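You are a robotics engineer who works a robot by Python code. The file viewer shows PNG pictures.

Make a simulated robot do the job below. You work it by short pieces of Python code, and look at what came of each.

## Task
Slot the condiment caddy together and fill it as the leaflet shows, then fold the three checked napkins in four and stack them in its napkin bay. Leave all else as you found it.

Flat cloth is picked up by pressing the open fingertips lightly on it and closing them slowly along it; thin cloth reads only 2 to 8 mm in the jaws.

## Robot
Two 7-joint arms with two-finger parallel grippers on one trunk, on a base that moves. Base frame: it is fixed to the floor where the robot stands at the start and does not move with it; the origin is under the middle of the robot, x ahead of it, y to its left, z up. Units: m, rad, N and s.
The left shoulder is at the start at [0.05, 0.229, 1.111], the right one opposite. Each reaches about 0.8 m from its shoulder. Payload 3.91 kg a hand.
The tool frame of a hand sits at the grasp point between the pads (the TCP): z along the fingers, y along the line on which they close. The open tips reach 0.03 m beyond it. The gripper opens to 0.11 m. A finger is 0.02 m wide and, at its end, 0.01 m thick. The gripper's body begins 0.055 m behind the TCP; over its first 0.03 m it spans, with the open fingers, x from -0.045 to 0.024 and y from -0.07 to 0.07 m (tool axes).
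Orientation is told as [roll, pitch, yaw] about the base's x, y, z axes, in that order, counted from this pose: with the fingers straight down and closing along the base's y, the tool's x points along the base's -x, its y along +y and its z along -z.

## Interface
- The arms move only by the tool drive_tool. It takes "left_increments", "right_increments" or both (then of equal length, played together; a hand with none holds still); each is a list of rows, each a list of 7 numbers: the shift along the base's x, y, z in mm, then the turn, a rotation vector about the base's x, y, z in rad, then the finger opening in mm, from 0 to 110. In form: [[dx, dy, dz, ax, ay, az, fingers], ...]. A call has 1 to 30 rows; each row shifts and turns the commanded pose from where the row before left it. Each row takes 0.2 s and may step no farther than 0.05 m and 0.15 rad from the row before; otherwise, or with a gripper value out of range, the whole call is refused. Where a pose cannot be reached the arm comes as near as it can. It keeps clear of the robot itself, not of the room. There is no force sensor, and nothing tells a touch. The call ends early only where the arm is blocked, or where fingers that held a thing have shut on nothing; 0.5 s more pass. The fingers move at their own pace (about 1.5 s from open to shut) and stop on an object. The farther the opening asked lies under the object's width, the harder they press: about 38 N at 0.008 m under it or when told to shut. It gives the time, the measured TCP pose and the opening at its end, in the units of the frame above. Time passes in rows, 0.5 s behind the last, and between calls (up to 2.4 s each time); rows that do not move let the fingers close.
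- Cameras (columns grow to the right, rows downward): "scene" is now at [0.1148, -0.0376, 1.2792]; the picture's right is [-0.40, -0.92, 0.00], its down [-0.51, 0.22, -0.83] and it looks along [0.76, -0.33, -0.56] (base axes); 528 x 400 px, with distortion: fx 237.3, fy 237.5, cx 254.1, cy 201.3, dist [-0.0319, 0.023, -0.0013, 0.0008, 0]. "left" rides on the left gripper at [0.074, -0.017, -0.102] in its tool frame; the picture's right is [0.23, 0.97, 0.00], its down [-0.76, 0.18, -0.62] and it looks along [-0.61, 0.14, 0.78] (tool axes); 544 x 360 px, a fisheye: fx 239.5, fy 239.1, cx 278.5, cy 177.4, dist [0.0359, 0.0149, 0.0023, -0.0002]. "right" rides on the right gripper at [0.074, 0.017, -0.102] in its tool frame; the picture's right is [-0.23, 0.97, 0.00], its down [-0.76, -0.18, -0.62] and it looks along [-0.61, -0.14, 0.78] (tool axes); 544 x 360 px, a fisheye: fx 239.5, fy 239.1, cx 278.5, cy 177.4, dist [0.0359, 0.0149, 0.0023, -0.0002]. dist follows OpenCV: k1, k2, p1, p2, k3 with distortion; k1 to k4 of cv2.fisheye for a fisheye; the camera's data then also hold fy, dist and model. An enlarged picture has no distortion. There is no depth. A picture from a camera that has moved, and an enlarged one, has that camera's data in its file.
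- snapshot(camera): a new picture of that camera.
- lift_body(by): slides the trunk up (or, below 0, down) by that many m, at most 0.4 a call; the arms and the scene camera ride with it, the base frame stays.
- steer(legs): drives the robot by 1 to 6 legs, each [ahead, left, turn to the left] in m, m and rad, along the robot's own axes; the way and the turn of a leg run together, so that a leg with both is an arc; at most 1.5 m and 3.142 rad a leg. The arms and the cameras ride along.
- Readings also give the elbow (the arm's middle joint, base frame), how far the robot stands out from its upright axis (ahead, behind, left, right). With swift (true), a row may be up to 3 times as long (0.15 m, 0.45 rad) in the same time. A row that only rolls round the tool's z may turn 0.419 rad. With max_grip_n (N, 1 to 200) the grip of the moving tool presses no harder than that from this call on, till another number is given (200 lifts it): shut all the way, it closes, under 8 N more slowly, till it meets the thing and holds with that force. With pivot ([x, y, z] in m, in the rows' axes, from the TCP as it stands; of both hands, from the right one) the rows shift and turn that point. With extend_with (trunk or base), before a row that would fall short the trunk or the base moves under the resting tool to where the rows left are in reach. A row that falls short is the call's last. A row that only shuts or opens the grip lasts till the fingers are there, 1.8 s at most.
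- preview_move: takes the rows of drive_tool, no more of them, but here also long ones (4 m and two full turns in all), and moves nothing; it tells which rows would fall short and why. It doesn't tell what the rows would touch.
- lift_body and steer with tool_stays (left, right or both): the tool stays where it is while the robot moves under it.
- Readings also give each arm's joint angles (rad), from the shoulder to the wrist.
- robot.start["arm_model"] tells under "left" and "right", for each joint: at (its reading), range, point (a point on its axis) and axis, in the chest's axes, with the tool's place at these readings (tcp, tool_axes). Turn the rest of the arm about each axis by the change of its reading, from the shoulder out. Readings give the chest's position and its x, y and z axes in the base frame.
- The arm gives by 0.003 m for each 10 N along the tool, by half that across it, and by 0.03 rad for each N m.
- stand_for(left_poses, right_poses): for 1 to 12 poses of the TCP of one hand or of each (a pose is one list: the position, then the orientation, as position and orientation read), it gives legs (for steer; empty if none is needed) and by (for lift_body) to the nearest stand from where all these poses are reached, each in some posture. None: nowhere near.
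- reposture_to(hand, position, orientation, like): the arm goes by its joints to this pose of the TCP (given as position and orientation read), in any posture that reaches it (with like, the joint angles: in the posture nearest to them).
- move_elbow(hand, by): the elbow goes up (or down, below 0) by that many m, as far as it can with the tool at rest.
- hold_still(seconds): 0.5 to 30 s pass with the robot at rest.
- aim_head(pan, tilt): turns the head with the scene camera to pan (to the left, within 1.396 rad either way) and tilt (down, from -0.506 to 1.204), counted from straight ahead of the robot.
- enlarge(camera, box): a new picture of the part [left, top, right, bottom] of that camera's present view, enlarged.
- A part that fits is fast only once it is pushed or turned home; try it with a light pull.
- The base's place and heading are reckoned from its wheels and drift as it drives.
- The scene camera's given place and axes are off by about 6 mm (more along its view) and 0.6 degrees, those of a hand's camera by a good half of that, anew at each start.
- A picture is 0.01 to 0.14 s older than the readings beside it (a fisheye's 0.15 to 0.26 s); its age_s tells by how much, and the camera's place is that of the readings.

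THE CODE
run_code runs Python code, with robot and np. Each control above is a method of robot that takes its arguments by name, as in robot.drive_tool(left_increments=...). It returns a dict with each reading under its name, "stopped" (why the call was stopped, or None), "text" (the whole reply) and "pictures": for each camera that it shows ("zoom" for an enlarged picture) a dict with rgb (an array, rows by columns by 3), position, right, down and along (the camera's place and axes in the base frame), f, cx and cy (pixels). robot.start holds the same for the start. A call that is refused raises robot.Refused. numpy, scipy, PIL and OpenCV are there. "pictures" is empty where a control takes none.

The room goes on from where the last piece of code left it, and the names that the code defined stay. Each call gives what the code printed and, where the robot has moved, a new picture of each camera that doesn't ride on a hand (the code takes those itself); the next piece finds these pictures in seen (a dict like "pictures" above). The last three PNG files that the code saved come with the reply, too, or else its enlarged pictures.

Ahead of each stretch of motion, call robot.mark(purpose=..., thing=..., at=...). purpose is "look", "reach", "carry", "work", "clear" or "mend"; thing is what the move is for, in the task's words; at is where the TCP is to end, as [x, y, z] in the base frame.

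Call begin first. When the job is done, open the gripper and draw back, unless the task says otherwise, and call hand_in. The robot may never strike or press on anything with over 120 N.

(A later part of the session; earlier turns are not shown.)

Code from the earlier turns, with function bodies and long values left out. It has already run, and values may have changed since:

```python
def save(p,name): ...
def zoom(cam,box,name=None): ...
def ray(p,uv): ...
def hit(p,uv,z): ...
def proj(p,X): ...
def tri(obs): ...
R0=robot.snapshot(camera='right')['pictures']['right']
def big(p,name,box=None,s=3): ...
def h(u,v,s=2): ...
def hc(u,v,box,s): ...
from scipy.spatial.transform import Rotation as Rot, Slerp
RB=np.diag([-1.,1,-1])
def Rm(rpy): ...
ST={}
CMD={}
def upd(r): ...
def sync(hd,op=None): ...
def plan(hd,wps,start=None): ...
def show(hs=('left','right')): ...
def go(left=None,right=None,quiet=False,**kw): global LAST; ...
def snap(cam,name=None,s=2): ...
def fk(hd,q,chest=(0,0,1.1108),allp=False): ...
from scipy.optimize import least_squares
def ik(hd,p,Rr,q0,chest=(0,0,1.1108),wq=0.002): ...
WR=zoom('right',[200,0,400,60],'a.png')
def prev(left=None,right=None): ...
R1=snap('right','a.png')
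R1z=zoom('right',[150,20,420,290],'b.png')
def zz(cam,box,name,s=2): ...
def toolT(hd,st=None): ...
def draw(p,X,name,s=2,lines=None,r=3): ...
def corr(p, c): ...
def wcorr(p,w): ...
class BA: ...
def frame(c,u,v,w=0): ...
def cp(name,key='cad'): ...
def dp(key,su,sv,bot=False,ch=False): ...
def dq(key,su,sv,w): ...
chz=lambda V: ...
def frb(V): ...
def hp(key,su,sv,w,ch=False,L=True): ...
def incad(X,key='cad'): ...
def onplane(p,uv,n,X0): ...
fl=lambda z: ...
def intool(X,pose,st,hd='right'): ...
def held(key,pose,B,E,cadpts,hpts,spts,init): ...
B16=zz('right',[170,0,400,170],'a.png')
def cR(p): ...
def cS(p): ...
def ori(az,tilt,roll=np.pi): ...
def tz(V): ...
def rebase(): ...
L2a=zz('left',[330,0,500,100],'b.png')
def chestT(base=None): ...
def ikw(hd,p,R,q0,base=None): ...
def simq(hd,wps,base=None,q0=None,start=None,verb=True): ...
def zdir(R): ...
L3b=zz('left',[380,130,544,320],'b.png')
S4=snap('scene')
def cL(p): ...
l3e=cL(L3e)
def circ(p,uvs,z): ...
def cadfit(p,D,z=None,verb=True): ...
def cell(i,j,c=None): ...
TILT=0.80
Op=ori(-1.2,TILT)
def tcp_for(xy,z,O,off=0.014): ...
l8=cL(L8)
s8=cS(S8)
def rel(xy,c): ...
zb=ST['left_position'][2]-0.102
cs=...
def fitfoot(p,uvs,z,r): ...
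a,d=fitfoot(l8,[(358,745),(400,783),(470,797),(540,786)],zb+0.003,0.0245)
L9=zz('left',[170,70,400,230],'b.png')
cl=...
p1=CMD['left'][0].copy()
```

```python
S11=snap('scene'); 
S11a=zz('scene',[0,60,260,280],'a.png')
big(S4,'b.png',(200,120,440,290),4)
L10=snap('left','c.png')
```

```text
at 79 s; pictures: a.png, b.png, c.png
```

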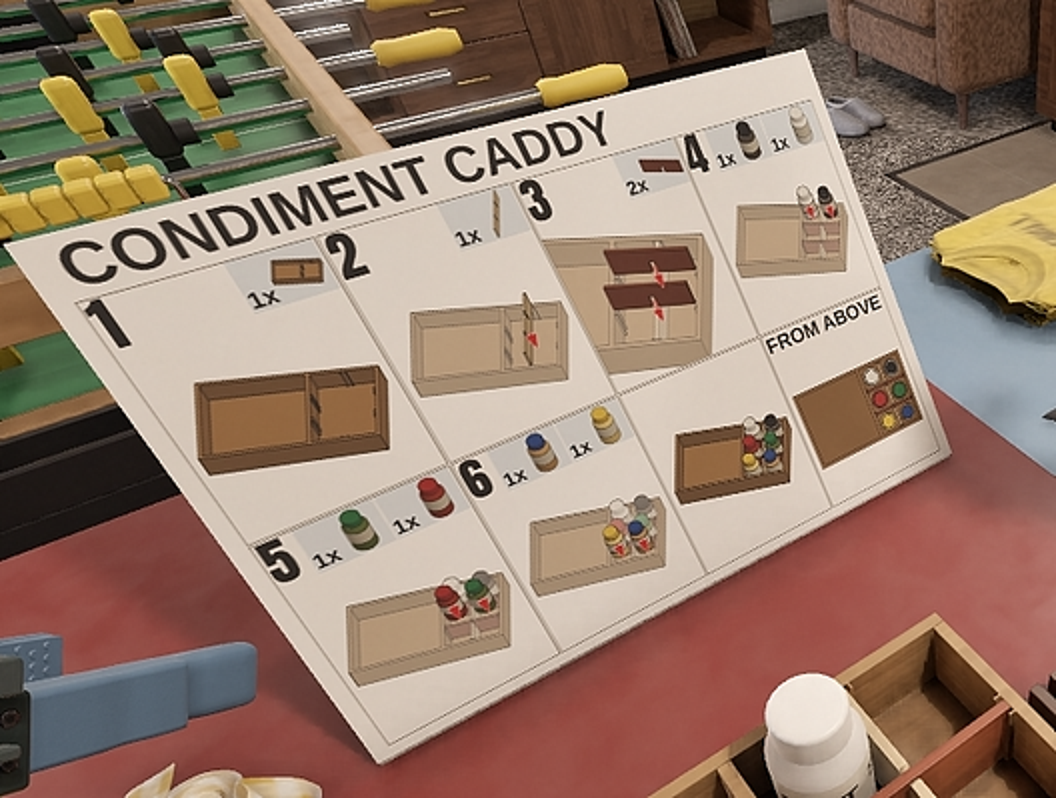

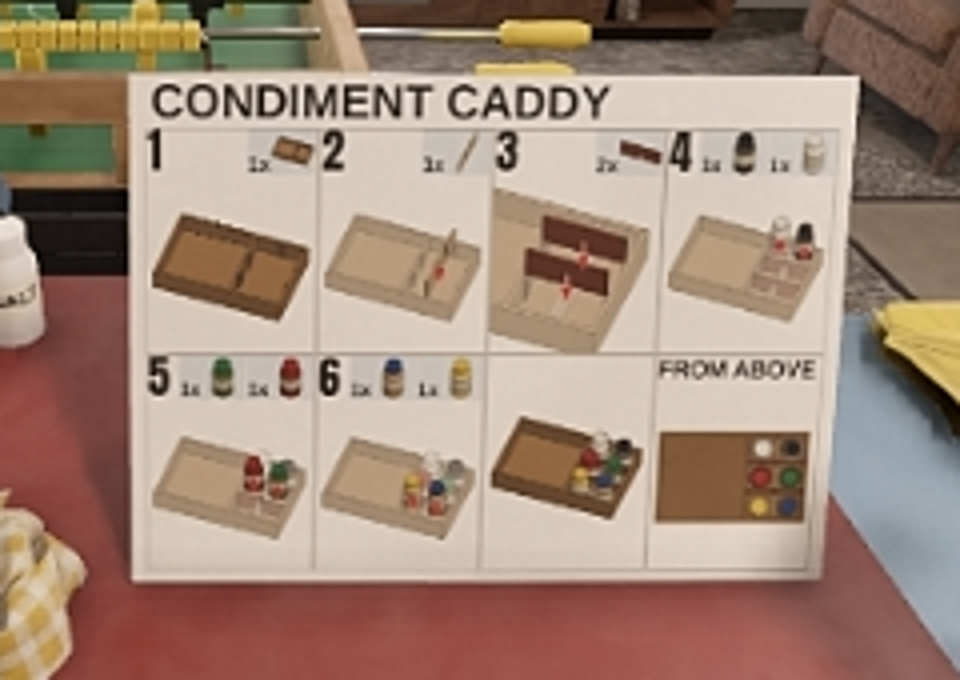

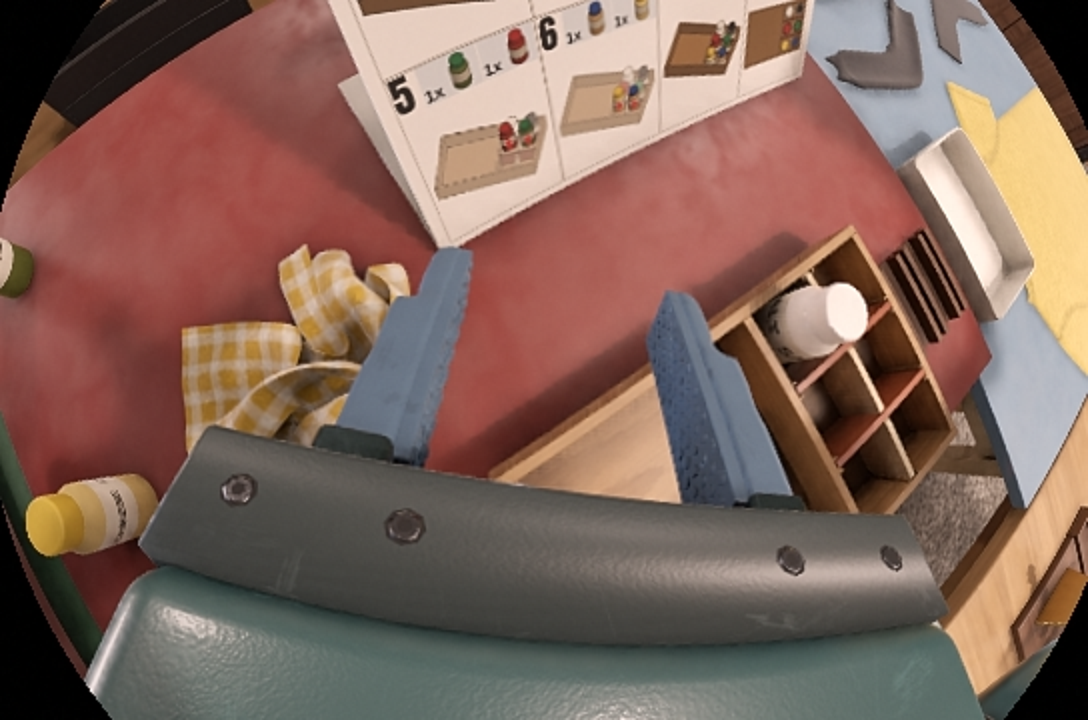

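```python
s11=cS(S11a); s4=cS(S4)
def lf(x,a,b): # a along width (0..1), b up the card (0..1)
    ex=np.array([np.cos(x[2]),np.sin(x[2]),0]); ey=np.array([-np.sin(x[2]),np.cos(x[2]),0])
    return np.array([x[0],x[1],0.80])-ey*a*x[3]+b*x[4]*(ex*np.sin(x[5])+np.array([0,0,np.cos(x[5])]))
def f(x):
    o=[(s11,(0,0),h(381,762)),(s11,(1,0),h(951,453)),(s11,(0,1),h(7,243)),(s11,(1,1),h(805,50)),(s4,(0,0),hc(133,579,(200,120),4)),(s4,(1,0),hc(822,577,(200,120),4)),(s4,(0,1),hc(129,73,(200,120),4)),(s4,(1,1),hc(860,76,(200,120),4)),(cL(L2a),(0,1),h(499,492))]
    return np.concatenate([(proj(p,lf(x,*ab))[0]-uv)/p['f']*500 for p,ab,uv in o])
s=least_squares(f,[0.775,-0.15,-0.066,0.42,0.297,0.48]); LF=s.x; print(LF,s.fun.round(1)); print(lf(LF,0,1),lf(LF,1,1),lf(LF,1,0))
l3b=cL(L3b); ey_=np.array([-np.sin(LF[2]),np.cos(LF[2]),0]); G1=hit(l3e,h(122,854),0.80)
print('gusset top',onplane(l3b,h(1080,441),ey_,G1),G1)
def leafcloud(x,shift=(0,0,0)):
    P=[lf(x,a,b) for a in np.linspace(0,1,43) for b in np.linspace(0,1,30)]
    ex=np.array([np.cos(x[2]),np.sin(x[2]),0])
    for a in(0.2,0.8):
        A=lf(x,a,0); B=A+ex*0.18; C=lf(x,a,0.87)
        P+=[A+(B-A)*i+(C-A)*j for i in np.linspace(0,1,19) for j in np.linspace(0,1,27) if i+j<=1.001]
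        P+=[B+(C-B)*j for j in np.linspace(0,1,50)]
    return np.array(P)+shift
def boxd(P,lo,hi): 
    d=np.maximum(np.maximum(np.array(lo)-P,P-np.array(hi)),0); return np.linalg.norm(d,axis=1)
def segd(P,a,b):
    t=np.clip((P-a)@(b-a)/((b-a)@(b-a)),0,1); return np.linalg.norm(P-a-t[:,None]*(b-a),axis=1)
def clear(hd,p,R,J,cloud,op=0.058):
    T=R.as_matrix()@RB; Q=(cloud-p)@T; sy=-0.017 if hd=='left' else 0.017
    D={'fing':boxd(Q,[-.011,-op/2-.017,-.055],[.011,op/2+.017,.03]).min(),'body':boxd(Q,[-.03,-.072,-.112],[.026,.072,-.055]).min(),'box':boxd(Q,[-.052,-.022,-.10],[-.02,.022,-.057]).min(),
       'cam':boxd(Q,[.03,sy-.022,-.145],[.112,sy+.022,-.095]).min(),'neck':segd(Q,np.array([0,0,-.11]),np.array([0,0,-.19])).min()-.048,'wrist':np.linalg.norm(Q-[0,0,-.19],axis=1).min()-.058,
       'fore':segd(cloud,J[3],J[5]).min()-.05,'upper':segd(cloud,J[1],J[3]).min()-.065}
    k=min(D,key=D.get); return D[k],k
LC=leafcloud(LF); gb=np.array([1.0265,-0.244,0.889])
for base in[(0.29,-0.25,-0.069,1.11),(0.29,-0.21,-0.069,1.11),(0.30,-0.22,-0.2,1.11)]:
  print(base)
  for tilt in(0.8,0.95,1.1,1.25):
    for az in(-0.85,-1.0,-1.15):
        O=ori(az,tilt); p=gb-0.016*zdir(O); q,e,J=ikw('left',p,O,np.array([1.4,0.2,-1.5,0.7,-2.0,0.9,0.6]),base)
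        print(tilt,az,q.round(2),round(e,4),round(np.linalg.norm(J[5]-J[1]),3),[round(x,3) if not isinstance(x,str) else x for x in clear('left',p,O,J,LC)])
```

```text
[ 0.7732 -0.1531 -0.0685  0.4223  0.3013  0.5211] [-1.1 -0.4  0.1 -0.7 -0.4 -0.  -0.1 -0.5  0.8  0.4  0.2  0.7  0.6  0.7 -0.5  0.3  0.1  0.1]
[ 0.9228 -0.1634  1.0613] [ 0.8939 -0.5846  1.0613] [ 0.7442 -0.5744  0.8   ]
gusset top [ 0.8875 -0.2428  1.0031] [ 0.9475 -0.2469  0.8   ]
(0.29, -0.25, -0.069, 1.11)
0.8 -0.85 [ 1.32  0.2  -1.2   0.68 -1.64  0.83 -0.48] 0.0001 0.589 [np.float64(-0.022), 'wrist']
0.8 -1.0 [ 1.33  0.11 -1.07  0.45 -1.54  0.95 -0.83] 0.0001 0.603 [np.float64(-0.002), 'wrist']
0.8 -1.15 [ 1.41 -0.01 -0.97  0.14 -1.47  1.06 -1.17] 0.0086 0.611 [np.float64(0.01), 'fore']
0.95 -0.85 [ 1.24  0.27 -1.16  0.81 -1.62  0.68 -0.51] 0.0001 0.577 [np.float64(-0.01), 'wrist']
0.95 -1.0 [ 1.24  0.19 -0.99  0.61 -1.5   0.84 -0.88] 0.0001 0.594 [np.float64(0.012), 'wrist']
0.95 -1.15 [ 1.36  0.02 -0.87  0.15 -1.38  1.02 -1.3 ] 0.0028 0.611 [np.float64(0.027), 'fore']
1.1 -0.85 [ 1.14  0.3  -1.06  0.87 -1.57  0.56 -0.63] 0.0001 0.57 [np.float64(0.002), 'wrist']
1.1 -1.0 [ 1.14  0.21 -0.87  0.67 -1.44  0.77 -1.01] 0.0001 0.589 [np.float64(0.021), 'body']
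1.1 -1.15 [ 1.28  0.06 -0.76  0.21 -1.31  0.99 -1.41] 0.0007 0.611 [np.float64(0.032), 'body']
1.25 -0.85 [ 1.01  0.28 -0.86  0.88 -1.5   0.5  -0.87] 0.0001 0.568 [np.float64(0.009), 'body']
1.25 -1.0 [ 1.05  0.19 -0.7   0.67 -1.37  0.74 -1.21] 0.0001 0.589 [np.float64(0.021), 'body']
1.25 -1.15 [ 1.24  0.05 -0.64  0.18 -1.21  1.   -1.59] 0.0013 0.611 [np.float64(0.034), 'body']
(0.29, -0.21, -0.069, 1.11)
0.8 -0.85 [ 1.34  0.08 -1.21  0.56 -1.65  0.81 -0.47] 0.0001 0.597 [np.float64(-0.022), 'wrist']
0.8 -1.0 [ 1.38 -0.06 -1.04  0.23 -1.54  0.92 -0.9 ] 0.0005 0.611 [np.float64(-0.002), 'wrist']
0.8 -1.15 [ 1.41 -0.08 -0.98  0.13 -1.48  1.01 -1.12] 0.0145 0.611 [np.float64(0.012), 'fore']
0.95 -0.85 [ 1.26  0.17 -1.18  0.72 -1.64  0.66 -0.47] 0.0001 0.585 [np.float64(-0.01), 'wrist']
0.95 -1.0 [ 1.27  0.08 -1.    0.5  -1.51  0.81 -0.87] 0.0001 0.601 [np.float64(0.012), 'wrist']
0.95 -1.15 [ 1.36 -0.05 -0.88  0.14 -1.4   0.97 -1.26] 0.0077 0.611 [np.float64(0.029), 'fore']
1.1 -0.85 [ 1.17  0.21 -1.1   0.8  -1.6   0.52 -0.58] 0.0001 0.577 [np.float64(0.002), 'wrist']
1.1 -1.0 [ 1.17  0.12 -0.89  0.6  -1.46  0.73 -0.99] 0.0001 0.595 [np.float64(0.021), 'body']
1.1 -1.15 [ 1.31 -0.03 -0.77  0.14 -1.31  0.94 -1.42] 0.0044 0.611 [np.float64(0.032), 'body']
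1.25 -0.85 [ 1.05  0.2  -0.92  0.83 -1.53  0.45 -0.82] 0.0001 0.575 [np.float64(0.009), 'body']
1.25 -1.0 [ 1.08  0.11 -0.72  0.61 -1.39  0.69 -1.2 ] 0.0001 0.594 [np.float64(0.021), 'body']
1.25 -1.15 [ 1.26 -0.02 -0.65  0.14 -1.21  0.93 -1.58] 0.0047 0.611 [np.float64(0.034), 'body']
(0.3, -0.22, -0.2, 1.11)
0.8 -0.85 [ 1.31  0.44 -1.32  1.   -1.71  0.77 -0.18] 0.0 0.555 [np.float64(-0.022), 'wrist']
0.8 -1.0 [ 1.28  0.4  -1.18  0.88 -1.59  0.87 -0.51] 0.0 0.569 [np.float64(-0.002), 'wrist']
0.8 -1.15 [ 1.27  0.33 -1.07  0.71 -1.51  0.99 -0.81] 0.0001 0.586 [np.float64(0.017), 'wrist']
0.95 -0.85 [ 1.25  0.51 -1.31  1.09 -1.72  0.59 -0.18] 0.0 0.543 [np.float64(-0.01), 'wrist']
0.95 -1.0 [ 1.18  0.45 -1.1   0.96 -1.56  0.74 -0.58] 0.0001 0.559 [np.float64(0.012), 'wrist']
0.95 -1.15 [ 1.18  0.37 -0.96  0.78 -1.46  0.9  -0.9 ] 0.0001 0.579 [np.float64(0.031), 'body']
1.1 -0.85 [ 1.18  0.54 -1.28  1.13 -1.69  0.41 -0.24] 0.0001 0.536 [np.float64(0.002), 'wrist']
1.1 -1.0 [ 1.07  0.46 -0.97  1.   -1.51  0.64 -0.72] 0.0001 0.554 [np.float64(0.021), 'body']
1.1 -1.15 [ 1.08  0.37 -0.82  0.82 -1.4   0.85 -1.03] 0.0001 0.576 [np.float64(0.032), 'body']
1.25 -0.85 [ 1.04  0.53 -1.12  1.14 -1.61  0.3  -0.46] 0.0001 0.535 [np.float64(0.009), 'body']
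1.25 -1.0 [ 0.94  0.42 -0.77  1.   -1.44  0.6  -0.94] 0.0001 0.554 [np.float64(0.021), 'body']
1.25 -1.15 [ 0.98  0.34 -0.65  0.81 -1.34  0.84 -1.21] 0.0001 0.577 [np.float64(0.034), 'body']
at 79 s; pictures: none, as the robot has not moved
```

```python
def simc(hd,wps,cloud,base=None,q0=None,start=None):
    q=np.array(ST[hd+'_joint angles'] if q0 is None else q0)
    p,R,g=start or CMD[hd]; p=p.copy()
    for w in wps:
        rows,(p1,R1,g)=plan(hd,[w],[p,R,g]); em=0; cm=(9,'')
        for r_ in rows:
            p=p+np.array(r_[:3])/1000; R=Rot.from_rotvec(r_[3:6])*R; q,e,J=ikw(hd,p,R,q,base); em=max(em,e); cm=min(cm,clear(hd,p,R,J,cloud))
        print(p.round(3),q.round(2),round(em,4),'elb',J[3].round(2),'wr',J[5].round(2),round(float(cm[0]),3),cm[1])
    return q
SB=(0.293,-0.235,-0.17,1.11)
def moved(hd,base):
    c,a=chestT(); Rz=Rot.from_euler('z',base[2]-a); return [Rz.apply(CMD[hd][0]-c)+[base[0],base[1],base[3]],Rz*CMD[hd][1],CMD[hd][2]]
print(moved('left',SB)[0],moved('right',SB)[0])
TB=0.97; Ob=ori(-1.1,TB); gwb=gb-0.014*zdir(Ob)
win=[dict(p=[0.76,-0.05,1.02],o=ori(-0.7,0.9)),dict(p=[0.90,-0.04,0.99],o=ori(-0.8,TB)),dict(p=gwb-0.07*zdir(Ob),o=Ob)]
Opb=ori(-2.2,TB); cb=cell(1,-1)
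wout=[dict(p=gwb),dict(p=gwb+[-0.003,0.006,0.025]),dict(p=gwb+[-0.03,0.09,0.06]),dict(p=[0.91,-0.04,1.0],o=ori(-0.9,TB)),dict(p=[0.76,-0.06,1.02]),dict(p=[0.63,-0.2,1.03],o=ori(-1.5,TB)),dict(p=tcp_for(cb,1.02,Opb),o=Opb),dict(p=tcp_for(cb,0.895,Opb))]
simc('left',win+wout,LC,SB,start=moved('left',SB))
```

```text
[ 0.6871 -0.2409  1.0303] [ 0.4776 -0.7525  1.0488]
[ 0.76 -0.05  1.02] [ 1.56  1.54 -1.45  2.34 -1.79  0.79  0.39] 0.0 elb [0.46 0.28 1.11] wr [0.65 0.05 1.14] 0.106 fing
[ 0.9  -0.04  0.99] [ 1.45  1.25 -1.46  1.76 -1.44  0.61 -0.21] 0.0 elb [0.55 0.25 1.1 ] wr [0.79 0.07 1.1 ] 0.067 fing
[ 0.995 -0.182  0.936] [ 1.33  0.63 -1.33  1.05 -1.15  0.77 -0.81] 0.0 elb [0.66 0.1  1.05] wr [ 0.92 -0.04  1.04] 0.005 body
[ 1.021 -0.234  0.897] [ 1.29  0.38 -1.3   0.73 -1.12  0.76 -0.96] 0.0 elb [0.68 0.03 1.03] wr [ 0.95 -0.09  1.  ] 0.019 body
[ 1.018 -0.228  0.922] [ 1.33  0.43 -1.32  0.81 -1.13  0.77 -0.89] 0.0 elb [0.68 0.05 1.05] wr [ 0.95 -0.09  1.03] 0.025 wrist
[ 0.991 -0.144  0.957] [ 1.35  0.72 -1.3   1.1  -1.12  0.83 -0.83] 0.0 elb [0.65 0.13 1.06] wr [ 0.92 -0.    1.06] 0.01 body
[ 0.91 -0.04  1.  ] [ 1.39  1.2  -1.35  1.65 -1.26  0.71 -0.45] 0.0 elb [0.56 0.24 1.09] wr [0.81 0.08 1.11] 0.035 body
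[ 0.76 -0.06  1.02] [ 1.42  1.55 -1.35  2.27 -1.52  0.65 -0.02] 0.0 elb [0.46 0.28 1.11] wr [0.66 0.06 1.13] 0.067 fing
[ 0.63 -0.2   1.03] [ 1.46  1.24 -1.33  2.46 -1.35  0.72 -0.17] 0.0 elb [0.55 0.25 1.1 ] wr [ 0.62 -0.04  1.14] 0.116 fing
[ 0.57  -0.379  1.028] [ 1.43  0.42 -1.34  1.98 -1.12  0.93 -0.61] 0.0 elb [0.68 0.04 1.07] wr [ 0.66 -0.25  1.14] 0.184 body
[ 0.57  -0.379  0.903] [ 1.2   0.44 -1.5   1.93 -1.28  0.82 -0.8 ] 0.0 elb [0.67 0.05 1.01] wr [ 0.66 -0.25  1.01] 0.13 body
at 79 s; pictures: none, as the robot has not moved
```

```python
lid=np.array([[x,0.349-0.079*(x-0.414)+dy,z] for x in np.linspace(0.41,1.05,65) for dy in(0,0.045) for z in np.linspace(0.8,1.03,12)]+[[x,0.35,1.08] for x in np.linspace(0.65,0.79,15)])
CL=np.r_[LC,lid]
hdir=np.array([np.cos(-1.1),np.sin(-1.1),0])
win=[dict(p=[0.78,-0.07,1.0],o=ori(-0.6,0.9)),dict(p=[0.94,-0.03,0.96],o=ori(-0.75,TB)),dict(p=[0.995,-0.09,0.925],o=ori(-1.0,TB)),dict(p=gwb-0.065*hdir+[0.003,0,0.012],o=Ob)]
wout=[dict(p=gwb+[0,0.004,0.018]),dict(p=gwb+[-0.012,0.09,0.03]),dict(p=[0.985,-0.07,0.94],o=ori(-1.0,TB)),dict(p=[0.92,-0.03,0.985],o=ori(-0.8,TB)),dict(p=[0.77,-0.08,1.02]),dict(p=[0.64,-0.22,1.03],o=ori(-1.5,TB)),dict(p=tcp_for(cb,1.02,Opb),o=Opb)]
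simc('left',win+[dict(p=gwb)]+wout,CL,SB,start=moved('left',SB))
b=ST['robot x, y, heading']; print(b)
def leg_to(x,y,a):
    b=ST['robot x, y, heading']; d=np.array([x-b[0],y-b[1]]); da=a-b[2]; m=b[2]+da/2
    k=1 if abs(da)<1e-6 else (da/2)/np.sin(da/2)
    return [float(k*(np.cos(m)*d[0]+np.sin(m)*d[1])),float(k*(-np.sin(m)*d[0]+np.cos(m)*d[1])),float(da)]
print(leg_to(*SB[:3]))
```

```text
[ 0.78 -0.07  1.  ] [ 1.52  1.42 -1.48  2.33 -2.07  0.83  0.68] 0.0 elb [0.5  0.27 1.11] wr [0.66 0.01 1.12] 0.042 upper
[ 0.94 -0.03  0.96] [ 1.38  1.15 -1.45  1.59 -1.42  0.56 -0.28] 0.0 elb [0.57 0.23 1.09] wr [0.83 0.08 1.07] 0.042 upper
[ 0.995 -0.09   0.925] [ 1.27  0.81 -1.29  1.12 -1.1   0.76 -0.86] 0.0 elb [0.63 0.15 1.05] wr [0.91 0.04 1.03] 0.067 upper
[ 0.995 -0.176  0.909] [ 1.27  0.63 -1.32  1.03 -1.13  0.75 -0.88] 0.0 elb [0.66 0.1  1.04] wr [ 0.92 -0.04  1.02] 0.022 body
[ 1.021 -0.234  0.897] [ 1.3   0.38 -1.3   0.73 -1.11  0.76 -0.96] 0.0 elb [0.68 0.03 1.03] wr [ 0.95 -0.09  1.  ] 0.025 body
[ 1.021 -0.23   0.915] [ 1.32  0.41 -1.31  0.77 -1.12  0.78 -0.92] 0.0 elb [0.68 0.04 1.04] wr [ 0.95 -0.09  1.02] 0.026 wrist
[ 1.009 -0.144  0.927] [ 1.3   0.64 -1.27  0.94 -1.08  0.84 -0.96] 0.0 elb [0.66 0.11 1.05] wr [ 0.94 -0.    1.03] 0.025 body
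[ 0.985 -0.07   0.94 ] [ 1.28  0.88 -1.28  1.18 -1.1   0.79 -0.85] 0.0 elb [0.62 0.17 1.05] wr [0.9  0.06 1.05] 0.052 body
[ 0.92  -0.03   0.985] [ 1.36  1.2  -1.36  1.66 -1.39  0.65 -0.31] 0.0 elb [0.55 0.24 1.09] wr [0.81 0.08 1.09] 0.049 upper
[ 0.77 -0.08  1.02] [ 1.42  1.46 -1.35  2.3  -1.8   0.7   0.33] 0.0 elb [0.48 0.28 1.11] wr [0.66 0.03 1.13] 0.037 upper
[ 0.64 -0.22  1.03] [ 1.45  1.15 -1.32  2.42 -1.42  0.73 -0.09] 0.0 elb [0.57 0.23 1.1 ] wr [ 0.63 -0.06  1.14] 0.038 upper
[ 0.57  -0.379  1.028] [ 1.41  0.42 -1.32  1.98 -1.14  0.95 -0.6 ] 0.0 elb [0.68 0.04 1.07] wr [ 0.66 -0.25  1.14] 0.079 upper
[0.2655, -0.163, -0.069]
[0.035902675041071856, -0.06823708822233207, -0.101]
at 79 s; pictures: none, as the robot has not moved
```

```python
robot.mark(purpose='reach',thing='the black pepper jar',at=list(gwb))
t0=ST['clock']; r=robot.steer(legs=[leg_to(*SB[:3])]); upd(r); rebase(); print(r['stopped'],ST['clock']-t0); show(['left'])
assert not r['stopped']
go(left=win[:3])
L11=snap('left','a.png'); L11a=zz('left',[200,60,420,220],'b.png')
```

```text
stopped in leg 1: the robot was blocked (the scanner: something stands in the base's way); the commanded pose is now the measured one 2.200000000000003
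left [ 0.6611 -0.1335  1.0297] [-0.005  0.805  2.335] open 0.0562 q [1.646, 0.853, -1.426, 2.412, -2.019, 1.148, 0.948] elb [0.5671, 0.2639, 1.1292]
t 81.3 base [0.2685, -0.1664, -0.072] chest [0.2682, -0.1659, 1.1097]
Traceback (most recent call last):
  File "code74", line 3, in <module>
    assert not r['stopped']
           ^^^^^^^^^^^^^^^^
AssertionError
at 81 s; pictures: scene
```

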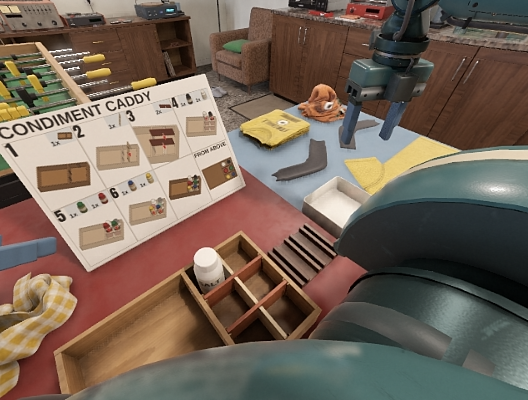

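```python
print(r['text'])
print('blue leg foot',hit(cR(R0),h(388,33),0))
R5=zz('right',[230,130,400,230],'a.png')
print('R1z legs',hit(cR(R1z),(262,312),0),hit(cR(R1z),(310,370),0))
```

```text
clock: 81.3
left_position: [0.6611, -0.1335, 1.0297]
left_orientation: [-0.005, 0.805, 2.335]
left_opening: 0.0562
left_joint angles: [1.646, 0.853, -1.426, 2.412, -2.019, 1.148, 0.948]
left_elbow: [0.5671, 0.2639, 1.1292]
right_position: [0.5022, -0.6632, 1.0486]
right_orientation: [0.0, 0.0, 2.572]
right_opening: 0.07
right_joint angles: [0.81, 2.019, -0.611, 2.026, -1.189, 1.651, 0.674]
right_elbow: [0.204, -0.6759, 1.2068]
trunk travel left (down, up): [-0.33, 0.173]
robot x, y, heading: [0.2685, -0.1664, -0.072]
stands out: [0.44, 0.3, 0.51, 0.58]
chest position: [0.2682, -0.1659, 1.1097]
chest axes: [[0.9975, -0.0706, 0.0], [0.0706, 0.9975, 0.0], [0.0, 0.0, 1.0]]
head pan, tilt: [-0.698, 0.78]
stopped in leg 1: the robot was blocked (the scanner: something stands in the base's way); the commanded pose is now the measured one
blue leg foot [ 0.1507 -0.643   0.    ]
R1z legs [-0.2764 -0.2392  0.    ] [-0.6278 -0.3505  0.    ]
at 81 s; pictures: a.png
```

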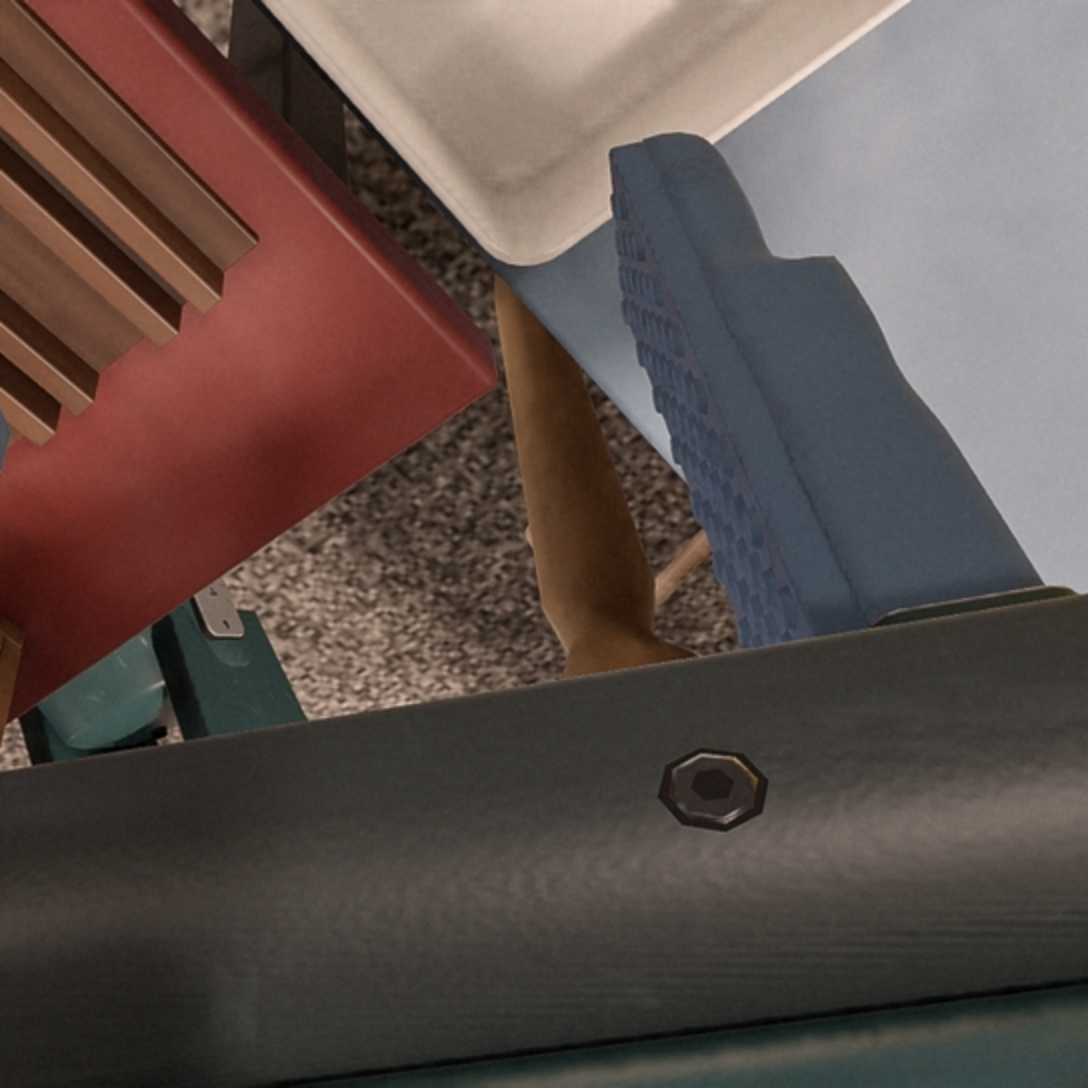

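```python
SB=(0.2685,-0.1664,-0.33,1.11)
win=[dict(p=[0.80,-0.09,1.01],o=ori(-0.7,0.9)),dict(p=[0.94,-0.04,0.96],o=ori(-0.75,TB)),dict(p=[0.995,-0.09,0.925],o=ori(-1.0,TB)),dict(p=gwb-0.065*hdir+[0.003,0,0.012],o=Ob)]
print(moved('left',SB)[0],moved('right',SB)[0])
simc('left',win+[dict(p=gwb)]+wout,CL,SB,start=moved('left',SB))
```

```text
[ 0.6567 -0.2353  1.03  ] [ 0.3679 -0.7069  1.0489]
[ 0.8  -0.09  1.01] [ 1.54  1.33 -1.47  2.25 -2.09  0.89  0.74] 0.0 elb [0.57 0.28 1.11] wr [0.69 0.01 1.13] 0.03 upper
[ 0.94 -0.04  0.96] [ 1.42  1.22 -1.52  1.67 -1.68  0.52  0.06] 0.0 elb [0.6  0.26 1.09] wr [0.83 0.07 1.07] 0.026 upper
[ 0.995 -0.09   0.925] [ 1.26  0.92 -1.32  1.2  -1.18  0.66 -0.7 ] 0.0 elb [0.65 0.19 1.05] wr [0.91 0.04 1.03] 0.038 upper
[ 0.995 -0.176  0.909] [ 1.27  0.71 -1.33  1.06 -1.19  0.67 -0.75] 0.0 elb [0.68 0.13 1.04] wr [ 0.92 -0.04  1.02] 0.022 body
[ 1.021 -0.234  0.897] [ 1.29  0.45 -1.3   0.73 -1.16  0.7  -0.87] 0.0 elb [0.69 0.06 1.04] wr [ 0.95 -0.09  1.  ] 0.025 body
[ 1.021 -0.23   0.915] [ 1.32  0.48 -1.31  0.77 -1.18  0.71 -0.82] 0.0 elb [0.69 0.06 1.05] wr [ 0.95 -0.09  1.02] 0.026 wrist
[ 1.009 -0.144  0.927] [ 1.29  0.73 -1.28  1.   -1.14  0.76 -0.83] 0.0 elb [0.68 0.14 1.05] wr [ 0.94 -0.    1.03] 0.025 body
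[ 0.985 -0.07   0.94 ] [ 1.27  0.99 -1.3   1.27 -1.18  0.69 -0.69] 0.0 elb [0.64 0.21 1.06] wr [0.9  0.06 1.05] 0.052 body
[ 0.92  -0.03   0.985] [ 1.36  1.29 -1.37  1.74 -1.59  0.61 -0.05] 0.0 elb [0.58 0.28 1.09] wr [0.81 0.08 1.09] 0.02 upper
[ 0.77 -0.08  1.02] [ 1.4   1.46 -1.33  2.35 -2.03  0.78  0.62] 0.0 elb [0.54 0.31 1.11] wr [0.66 0.03 1.13] 0.016 upper
[ 0.64 -0.22  1.03] [ 1.45  1.09 -1.33  2.4  -1.67  0.75  0.19] 0.0 elb [0.63 0.23 1.1 ] wr [ 0.63 -0.06  1.14] 0.018 upper
[ 0.57  -0.379  1.028] [ 1.4   0.4  -1.29  1.86 -1.22  0.94 -0.54] 0.0 elb [0.7  0.04 1.06] wr [ 0.66 -0.25  1.14] 0.073 upper
at 81 s; pictures: none, as the robot has not moved
```

```python
t0=ST['clock']; r=robot.steer(legs=[[0,0,-0.258]]); upd(r); rebase(); print(r['stopped'],ST['clock']-t0); show(['left'])
assert not r['stopped']
r=robot.move_elbow(hand='left',by=0.05); upd(r); show(['left'])
go(left=win[:3])
L11=snap('left','a.png'); L11a=zz('left',[200,60,420,220],'b.png')
```

```text
stopped in leg 1: the robot was blocked (the scanner: something stands in the base's way); the commanded pose is now the measured one 2.1000000000000085
left [ 0.6612 -0.1365  1.0299] [-0.005  0.805  2.328] open 0.0562 q [1.646, 0.853, -1.426, 2.412, -2.019, 1.148, 0.948] elb [0.57, 0.2609, 1.1288]
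t 83.4 base [0.2685, -0.1664, -0.079] chest [0.2682, -0.1659, 1.1097]
Traceback (most recent call last):
  File "code77", line 2, in <module>
    assert not r['stopped']
           ^^^^^^^^^^^^^^^^
AssertionError
at 83 s; pictures: scene
```

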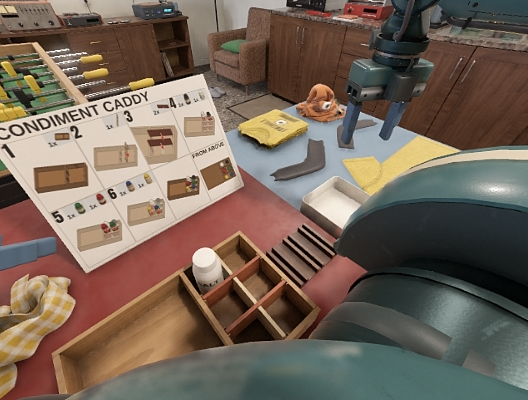

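```python
def pose(p,O): return [float(x) for x in(*p,*O.as_euler('xyz'))]
def ask(**kw):
    r=robot.stand_for(**kw); legs=r.get('legs'); 
    if legs is None: print('none',r['text']); return
    x,y,a=ST['robot x, y, heading']
    for f_,l_,t_ in legs:
        m=a+t_/2; x+=np.cos(m)*f_-np.sin(m)*l_; y+=np.sin(m)*f_+np.cos(m)*l_; a+=t_
    print(legs,r.get('by'),'->',round(x,3),round(y,3),round(a,3))
ask(left_poses=[pose(gwb,Ob)])
for az,t in[(-1.0,1.25),(-1.3,0.8),(-0.5,0.6),(0,0.0)]:
    O=ori(az,t); print('black',az,t,end=' '); ask(left_poses=[pose(gb-0.014*zdir(O),O)])
gr=np.array([1.025,-0.43,0.889])
for az,t in[(0.0,0.8),(0.6,0.8),(1.3,1.2),(0,0.3),(0,0)]:
    O=ori(az,t); print('red R',az,t,end=' '); ask(right_poses=[pose(gr-0.014*zdir(O),O)])
for az,t in[(-1.4,1.2),(-0.5,0.8)]:
    O=ori(az,t); print('red L',az,t,end=' '); ask(left_poses=[pose(gr-0.014*zdir(O),O)])
```

```text
[[-0.075, 0.075, 0.0], [0.0, 0.0, -1.571]] -0.1 -> 0.2 -0.086 -1.65
black -1.0 1.25 [[-0.075, 0.15, 0.0], [0.0, 0.0, -1.571]] -0.2 -> 0.206 -0.011 -1.65
black -1.3 0.8 [[-0.075, 0.075, 0.0], [0.0, 0.0, -1.571]] 0.0 -> 0.2 -0.086 -1.65
black -0.5 0.6 [[-0.075, 0.075, 0.0], [0.0, 0.0, -1.571]] 0.0 -> 0.2 -0.086 -1.65
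black 0 0.0 [[1.125, -0.6, 0.0], [0.0, 0.0, 0.262]] 0.0 -> 1.343 -0.853 0.183
red R 0.0 0.8 [] -0.1 -> 0.269 -0.166 -0.079
red R 0.6 0.8 none legs: None
by: None
red R 1.3 1.2 [[1.125, -0.6, 0.0], [0.0, 0.0, -1.047]] 0.0 -> 1.343 -0.853 -1.126
red R 0 0.3 none legs: None
by: None
red R 0 0 none legs: None
by: None
red L -1.4 1.2 [[1.125, -0.6, 0.0], [0.0, 0.0, 0.524]] -0.1 -> 1.343 -0.853 0.445
red L -0.5 0.8 [[-0.075, 0.075, 0.0], [0.0, 0.0, -1.571]] -0.1 -> 0.2 -0.086 -1.65
at 83 s; pictures: scene
```

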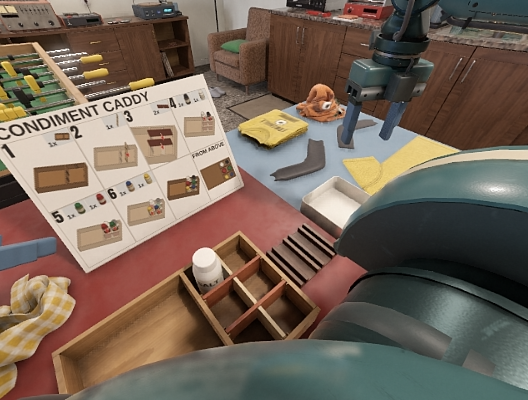

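```python
import time
def probe(i,j,k,reach=0.565):
    x,y,a=ST['robot x, y, heading']
    bx=x+0.075*(np.cos(a)*i-np.sin(a)*j); by=y+0.075*(np.sin(a)*i+np.cos(a)*j); ba_=a+k*np.pi/12
    Rz=Rot.from_euler('z',ba_); out={}
    for hd,s in(('left',1),('right',-1)):
        L=[]
        for az in(-0.15,0.8,1.75):
            d=np.array([np.cos(az),s*np.sin(az),0]); O=Rz*ori(s*az,1.2)
            w=Rz.apply(np.array([0.05,s*0.229,0])+reach*d)+[bx,by,1.11]
            L.append(pose(w+0.19*zdir(O),O))
        out[hd+'_poses']=L
    r=robot.stand_for(**out); legs=r.get('legs')
    if legs is None: return (round(bx,3),round(by,3),round(ba_,2)),None
    for f_,l_,t_ in legs:
        m=a+t_/2; x+=np.cos(m)*f_-np.sin(m)*l_; y+=np.sin(m)*f_+np.cos(m)*l_; a+=t_
    return (round(bx,3),round(by,3),round(ba_,2)),(round(x-bx,3),round(y-by,3),round(a-ba_,2),r['by'])
t=time.time()
for c in[(-1,0,0),(-2,1,-2),(1,0,0),(0,0,-1),(0,0,1),(0,-1,0),(0,1,0)]:
    print(c,probe(*c),round(time.time()-t,1))
```

```text
(-1, 0, 0) ((np.float64(0.194), np.float64(-0.16), -0.08), None) 0.1
(-2, 1, -2) ((np.float64(0.125), np.float64(-0.08), -0.6), (np.float64(0.0), np.float64(0.0), -0.0, 0.0)) 0.3
(1, 0, 0) ((np.float64(0.343), np.float64(-0.172), -0.08), None) 0.4
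(0, 0, -1) ((np.float64(0.268), np.float64(-0.166), -0.34), None) 0.5
(0, 0, 1) ((np.float64(0.268), np.float64(-0.166), 0.18), None) 0.6
(0, -1, 0) ((np.float64(0.263), np.float64(-0.241), -0.08), None) 0.7
(0, 1, 0) ((np.float64(0.274), np.float64(-0.092), -0.08), None) 1.1
at 83 s; pictures: scene
```

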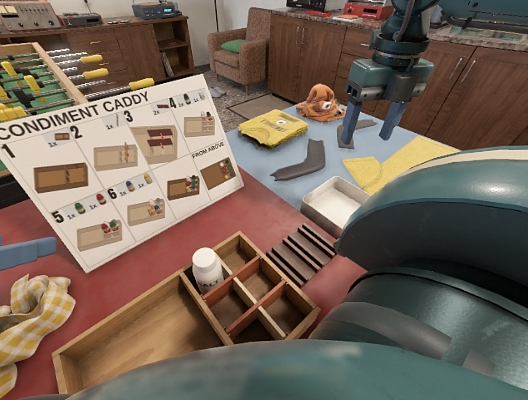

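```python
for k in(-7,-6,-5,-4,-3,-2,-1,0,2,4,5,6,7):
    print('k',k,'heading',round(-0.079+k*np.pi/12,2))
    for i in(0,-1,-2,-3):
        row=''
        for j in range(4,-5,-1):
            b,res=probe(i,j,k)
            row+='#' if res is None else('o' if abs(res[0])+abs(res[1])+abs(res[2])<0.02 else '~')
        print('   x',round(0.2685+0.075*i,2),row)
```

```text
k -7 heading -1.91
   x 0.27 #########
   x 0.19 #########
   x 0.12 #########
   x 0.04 #########
k -6 heading -1.65
   x 0.27 #########
   x 0.19 ###o#####
   x 0.12 #ooo#####
   x 0.04 ooo######
k -5 heading -1.39
   x 0.27 #########
   x 0.19 #########
   x 0.12 #########
   x 0.04 #########
k -4 heading -1.13
   x 0.27 #########
   x 0.19 #########
   x 0.12 #ooo#####
   x 0.04 ooo######
k -3 heading -0.86
   x 0.27 #########
   x 0.19 #########
   x 0.12 #########
   x 0.04 #########
k -2 heading -0.6
   x 0.27 #########
   x 0.19 #########
   x 0.12 #ooo#####
   x 0.04 ooo######
k -1 heading -0.34
   x 0.27 #########
   x 0.19 ##oo#####
   x 0.12 #ooo#####
   x 0.04 ooo######
k 0 heading -0.08
   x 0.27 ####o####
   x 0.19 ##oo#####
   x 0.12 #ooo#####
   x 0.04 ooo######
k 2 heading 0.44
   x 0.27 #########
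   x 0.19 #########
   x 0.12 #ooo#####
   x 0.04 ooo######
k 4 heading 0.97
   x 0.27 #########
   x 0.19 #########
   x 0.12 #ooo#####
   x 0.04 ooo######
k 5 heading 1.23
   x 0.27 #########
   x 0.19 #########
   x 0.12 #########
   x 0.04 #########
k 6 heading 1.49
   x 0.27 #########
   x 0.19 ###o#####
   x 0.12 #ooo#####
   x 0.04 ooo######
k 7 heading 1.75
   x 0.27 #########
   x 0.19 #########
   x 0.12 #########
   x 0.04 #########
at 83 s; pictures: scene
```

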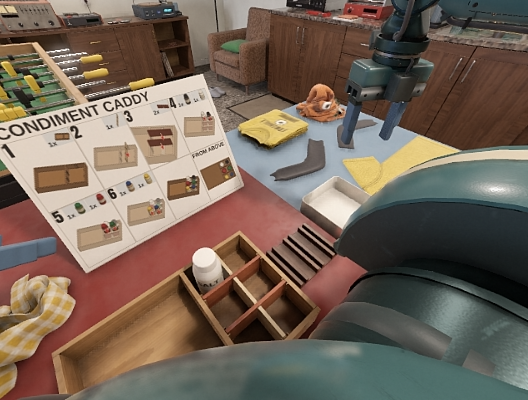

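```python
print('wood foot',hit(cR(WR),(75,76),0), tri([(cR(WR),(75,76)),(cR(B16),h(1030,55))]))
print('tri leg',tri([(cR(WR),(75,76)),(cR(R5),h(500,275))]))
R6=zz('right',[300,60,544,300],'a.png')
R7=zz('right',[150,100,420,330],'b.png')
big(R1,'c.png',(230,90,450,240),5)
```

```text
wood foot [ 0.0046 -0.4222  0.    ] (array([ 0.0037, -0.4205, -0.0152]), [0.0042, 0.0042])
tri leg (array([ 0.0187, -0.4124,  0.0772]), [0.0015, 0.0015])
at 83 s; pictures: a.png, b.png, c.png
```

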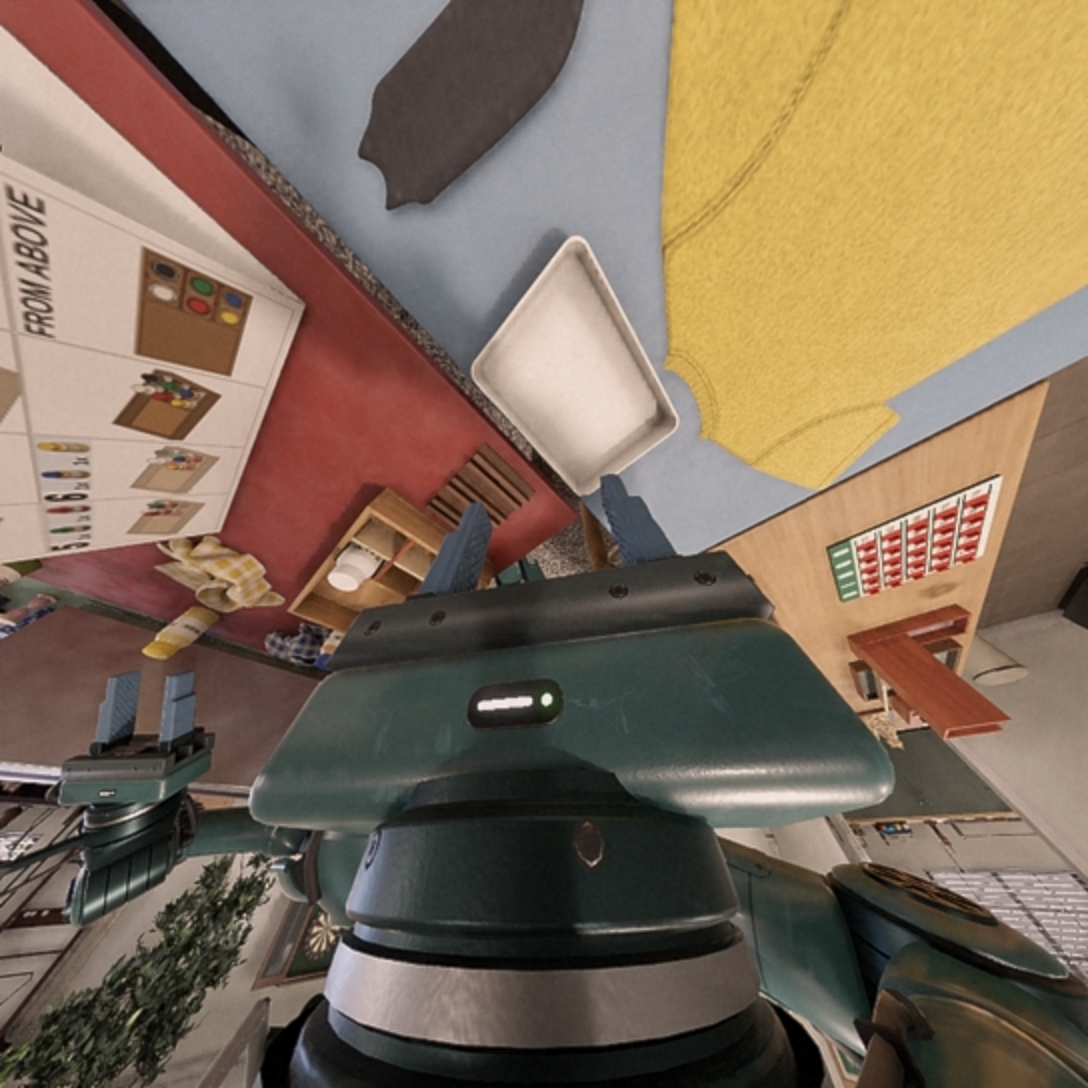

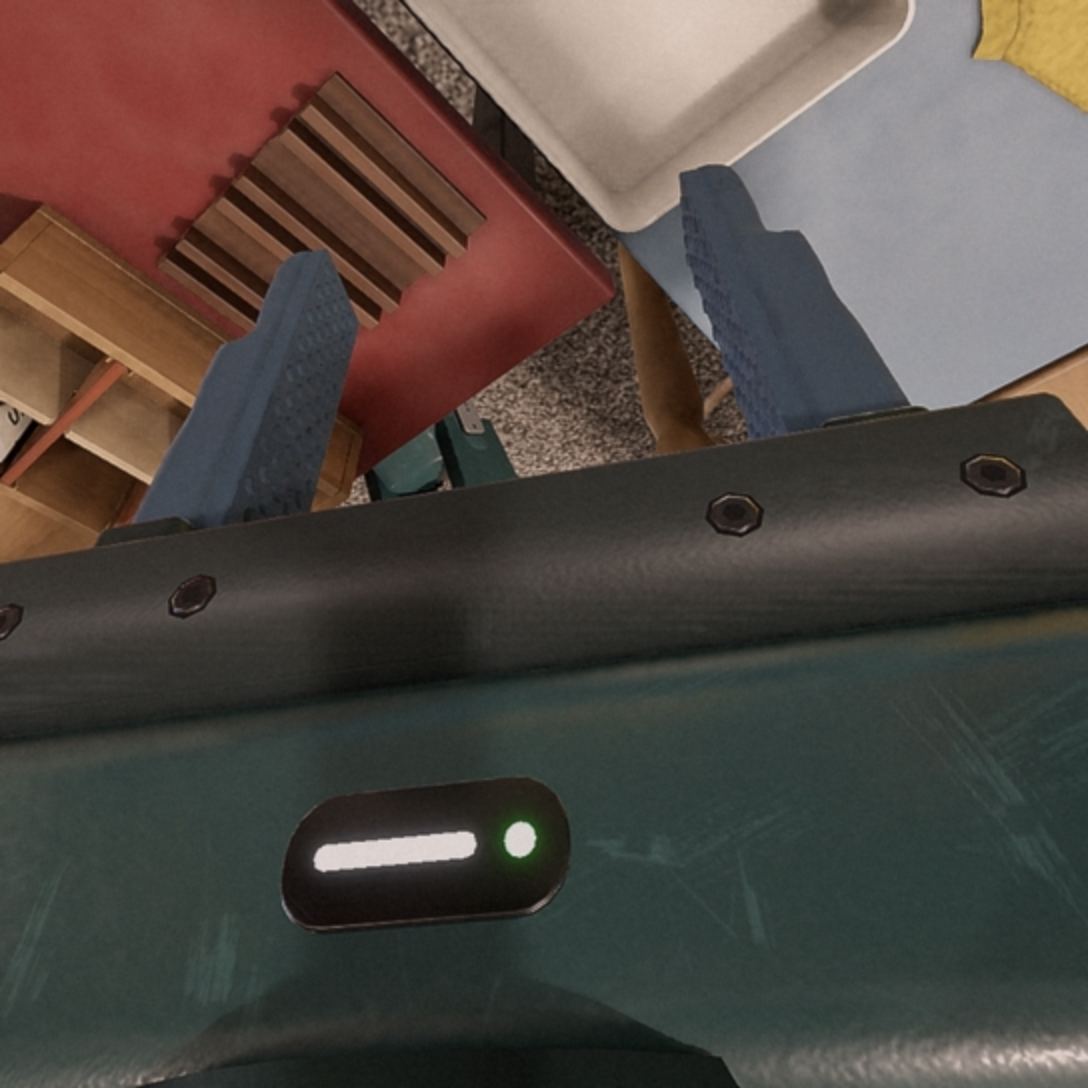

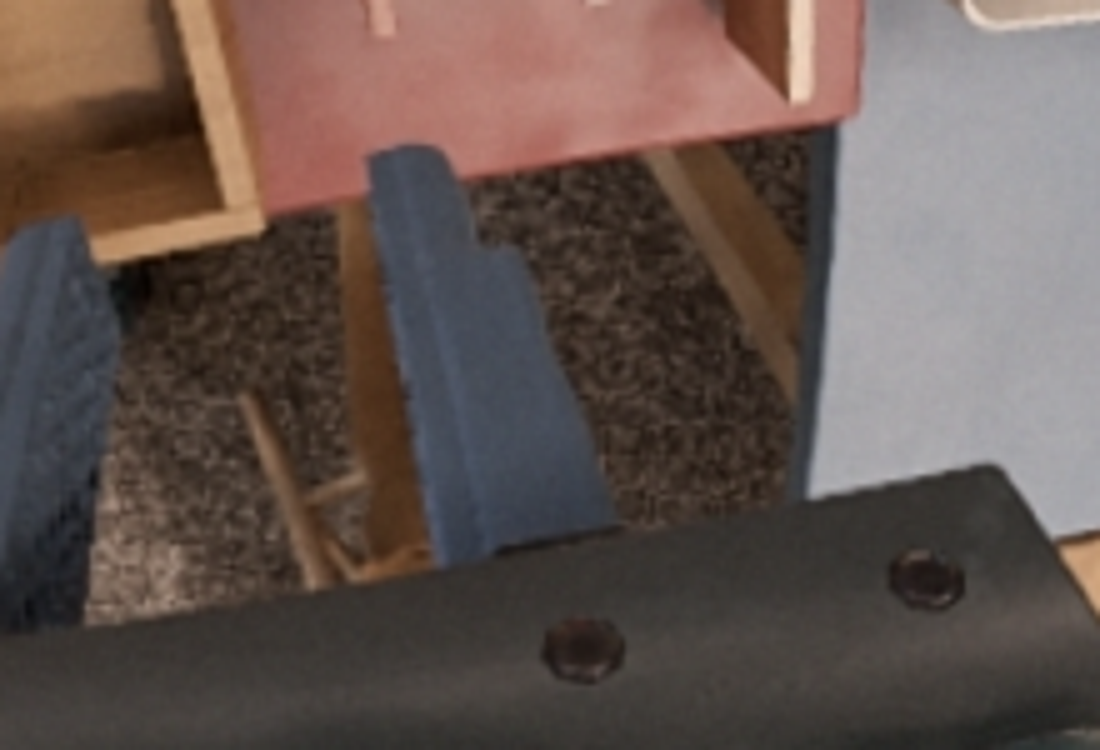

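```python
bx,by,bh=ST['robot x, y, heading']
exl=np.array([np.cos(LF[2]),np.sin(LF[2]),0]); eyl=np.array([-np.sin(LF[2]),np.cos(LF[2]),0])
for sh in(0,-0.04,-0.08):
  cloud=leafcloud(LF,eyl*sh)
  for zc in(1.11,1.05):
    best=[]
    for tilt in np.arange(0.8,1.5,0.1):
      for az in np.arange(-0.5,-1.15,-0.075):
        O=ori(az,tilt); p=gb-0.016*zdir(O); w=p-0.19*zdir(O); shd=np.array([bx,by,zc])+Rot.from_euler('z',bh).apply([0.05,0.229,0]); d=np.linalg.norm(w-shd)
        if d>0.603: continue
        q,e,J=ikw('left',p,O,np.array([1.3,0.2,-1.3,0.6,-1.6,0.7,-0.4]),(bx,by,bh,zc)); c=clear('left',p,O,J,cloud)
        best.append((round(float(c[0]),3),c[1],round(tilt,2),round(az,2),round(d,3),round(e,4)))
    best.sort(reverse=True); print(sh,zc,[tuple(float(x) if not isinstance(x,str) else x for x in b) for b in best[:3]])
```

```text
0 1.11 [(0.004, 'body', 1.4, -0.8, 0.6, 0.0001), (0.004, 'body', 1.3, -0.8, 0.598, 0.0001), (0.0, 'wrist', 1.2, -0.8, 0.598, 0.0001)]
0 1.05 [(0.018, 'body', 1.4, -0.95, 0.601, 0.0001), (0.017, 'body', 1.3, -0.95, 0.601, 0.0001), (0.017, 'body', 1.2, -0.95, 0.603, 0.0001)]
-0.04 1.11 [(0.037, 'body', 1.4, -0.8, 0.6, 0.0001), (0.035, 'body', 1.4, -0.72, 0.593, 0.0001), (0.034, 'body', 1.3, -0.8, 0.598, 0.0001)]
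-0.04 1.05 [(0.044, 'body', 1.4, -0.95, 0.601, 0.0001), (0.04, 'body', 1.3, -0.95, 0.601, 0.0001), (0.039, 'body', 1.4, -0.87, 0.592, 0.0001)]
-0.08 1.11 [(0.05, 'body', 1.4, -0.8, 0.6, 0.0001), (0.046, 'body', 1.3, -0.8, 0.598, 0.0001), (0.042, 'body', 1.4, -0.72, 0.593, 0.0001)]
-0.08 1.05 [(0.067, 'body', 1.4, -0.95, 0.601, 0.0001), (0.062, 'body', 1.3, -0.95, 0.601, 0.0001), (0.059, 'body', 1.4, -0.87, 0.592, 0.0001)]
at 83 s; pictures: none, as the robot has not moved
```

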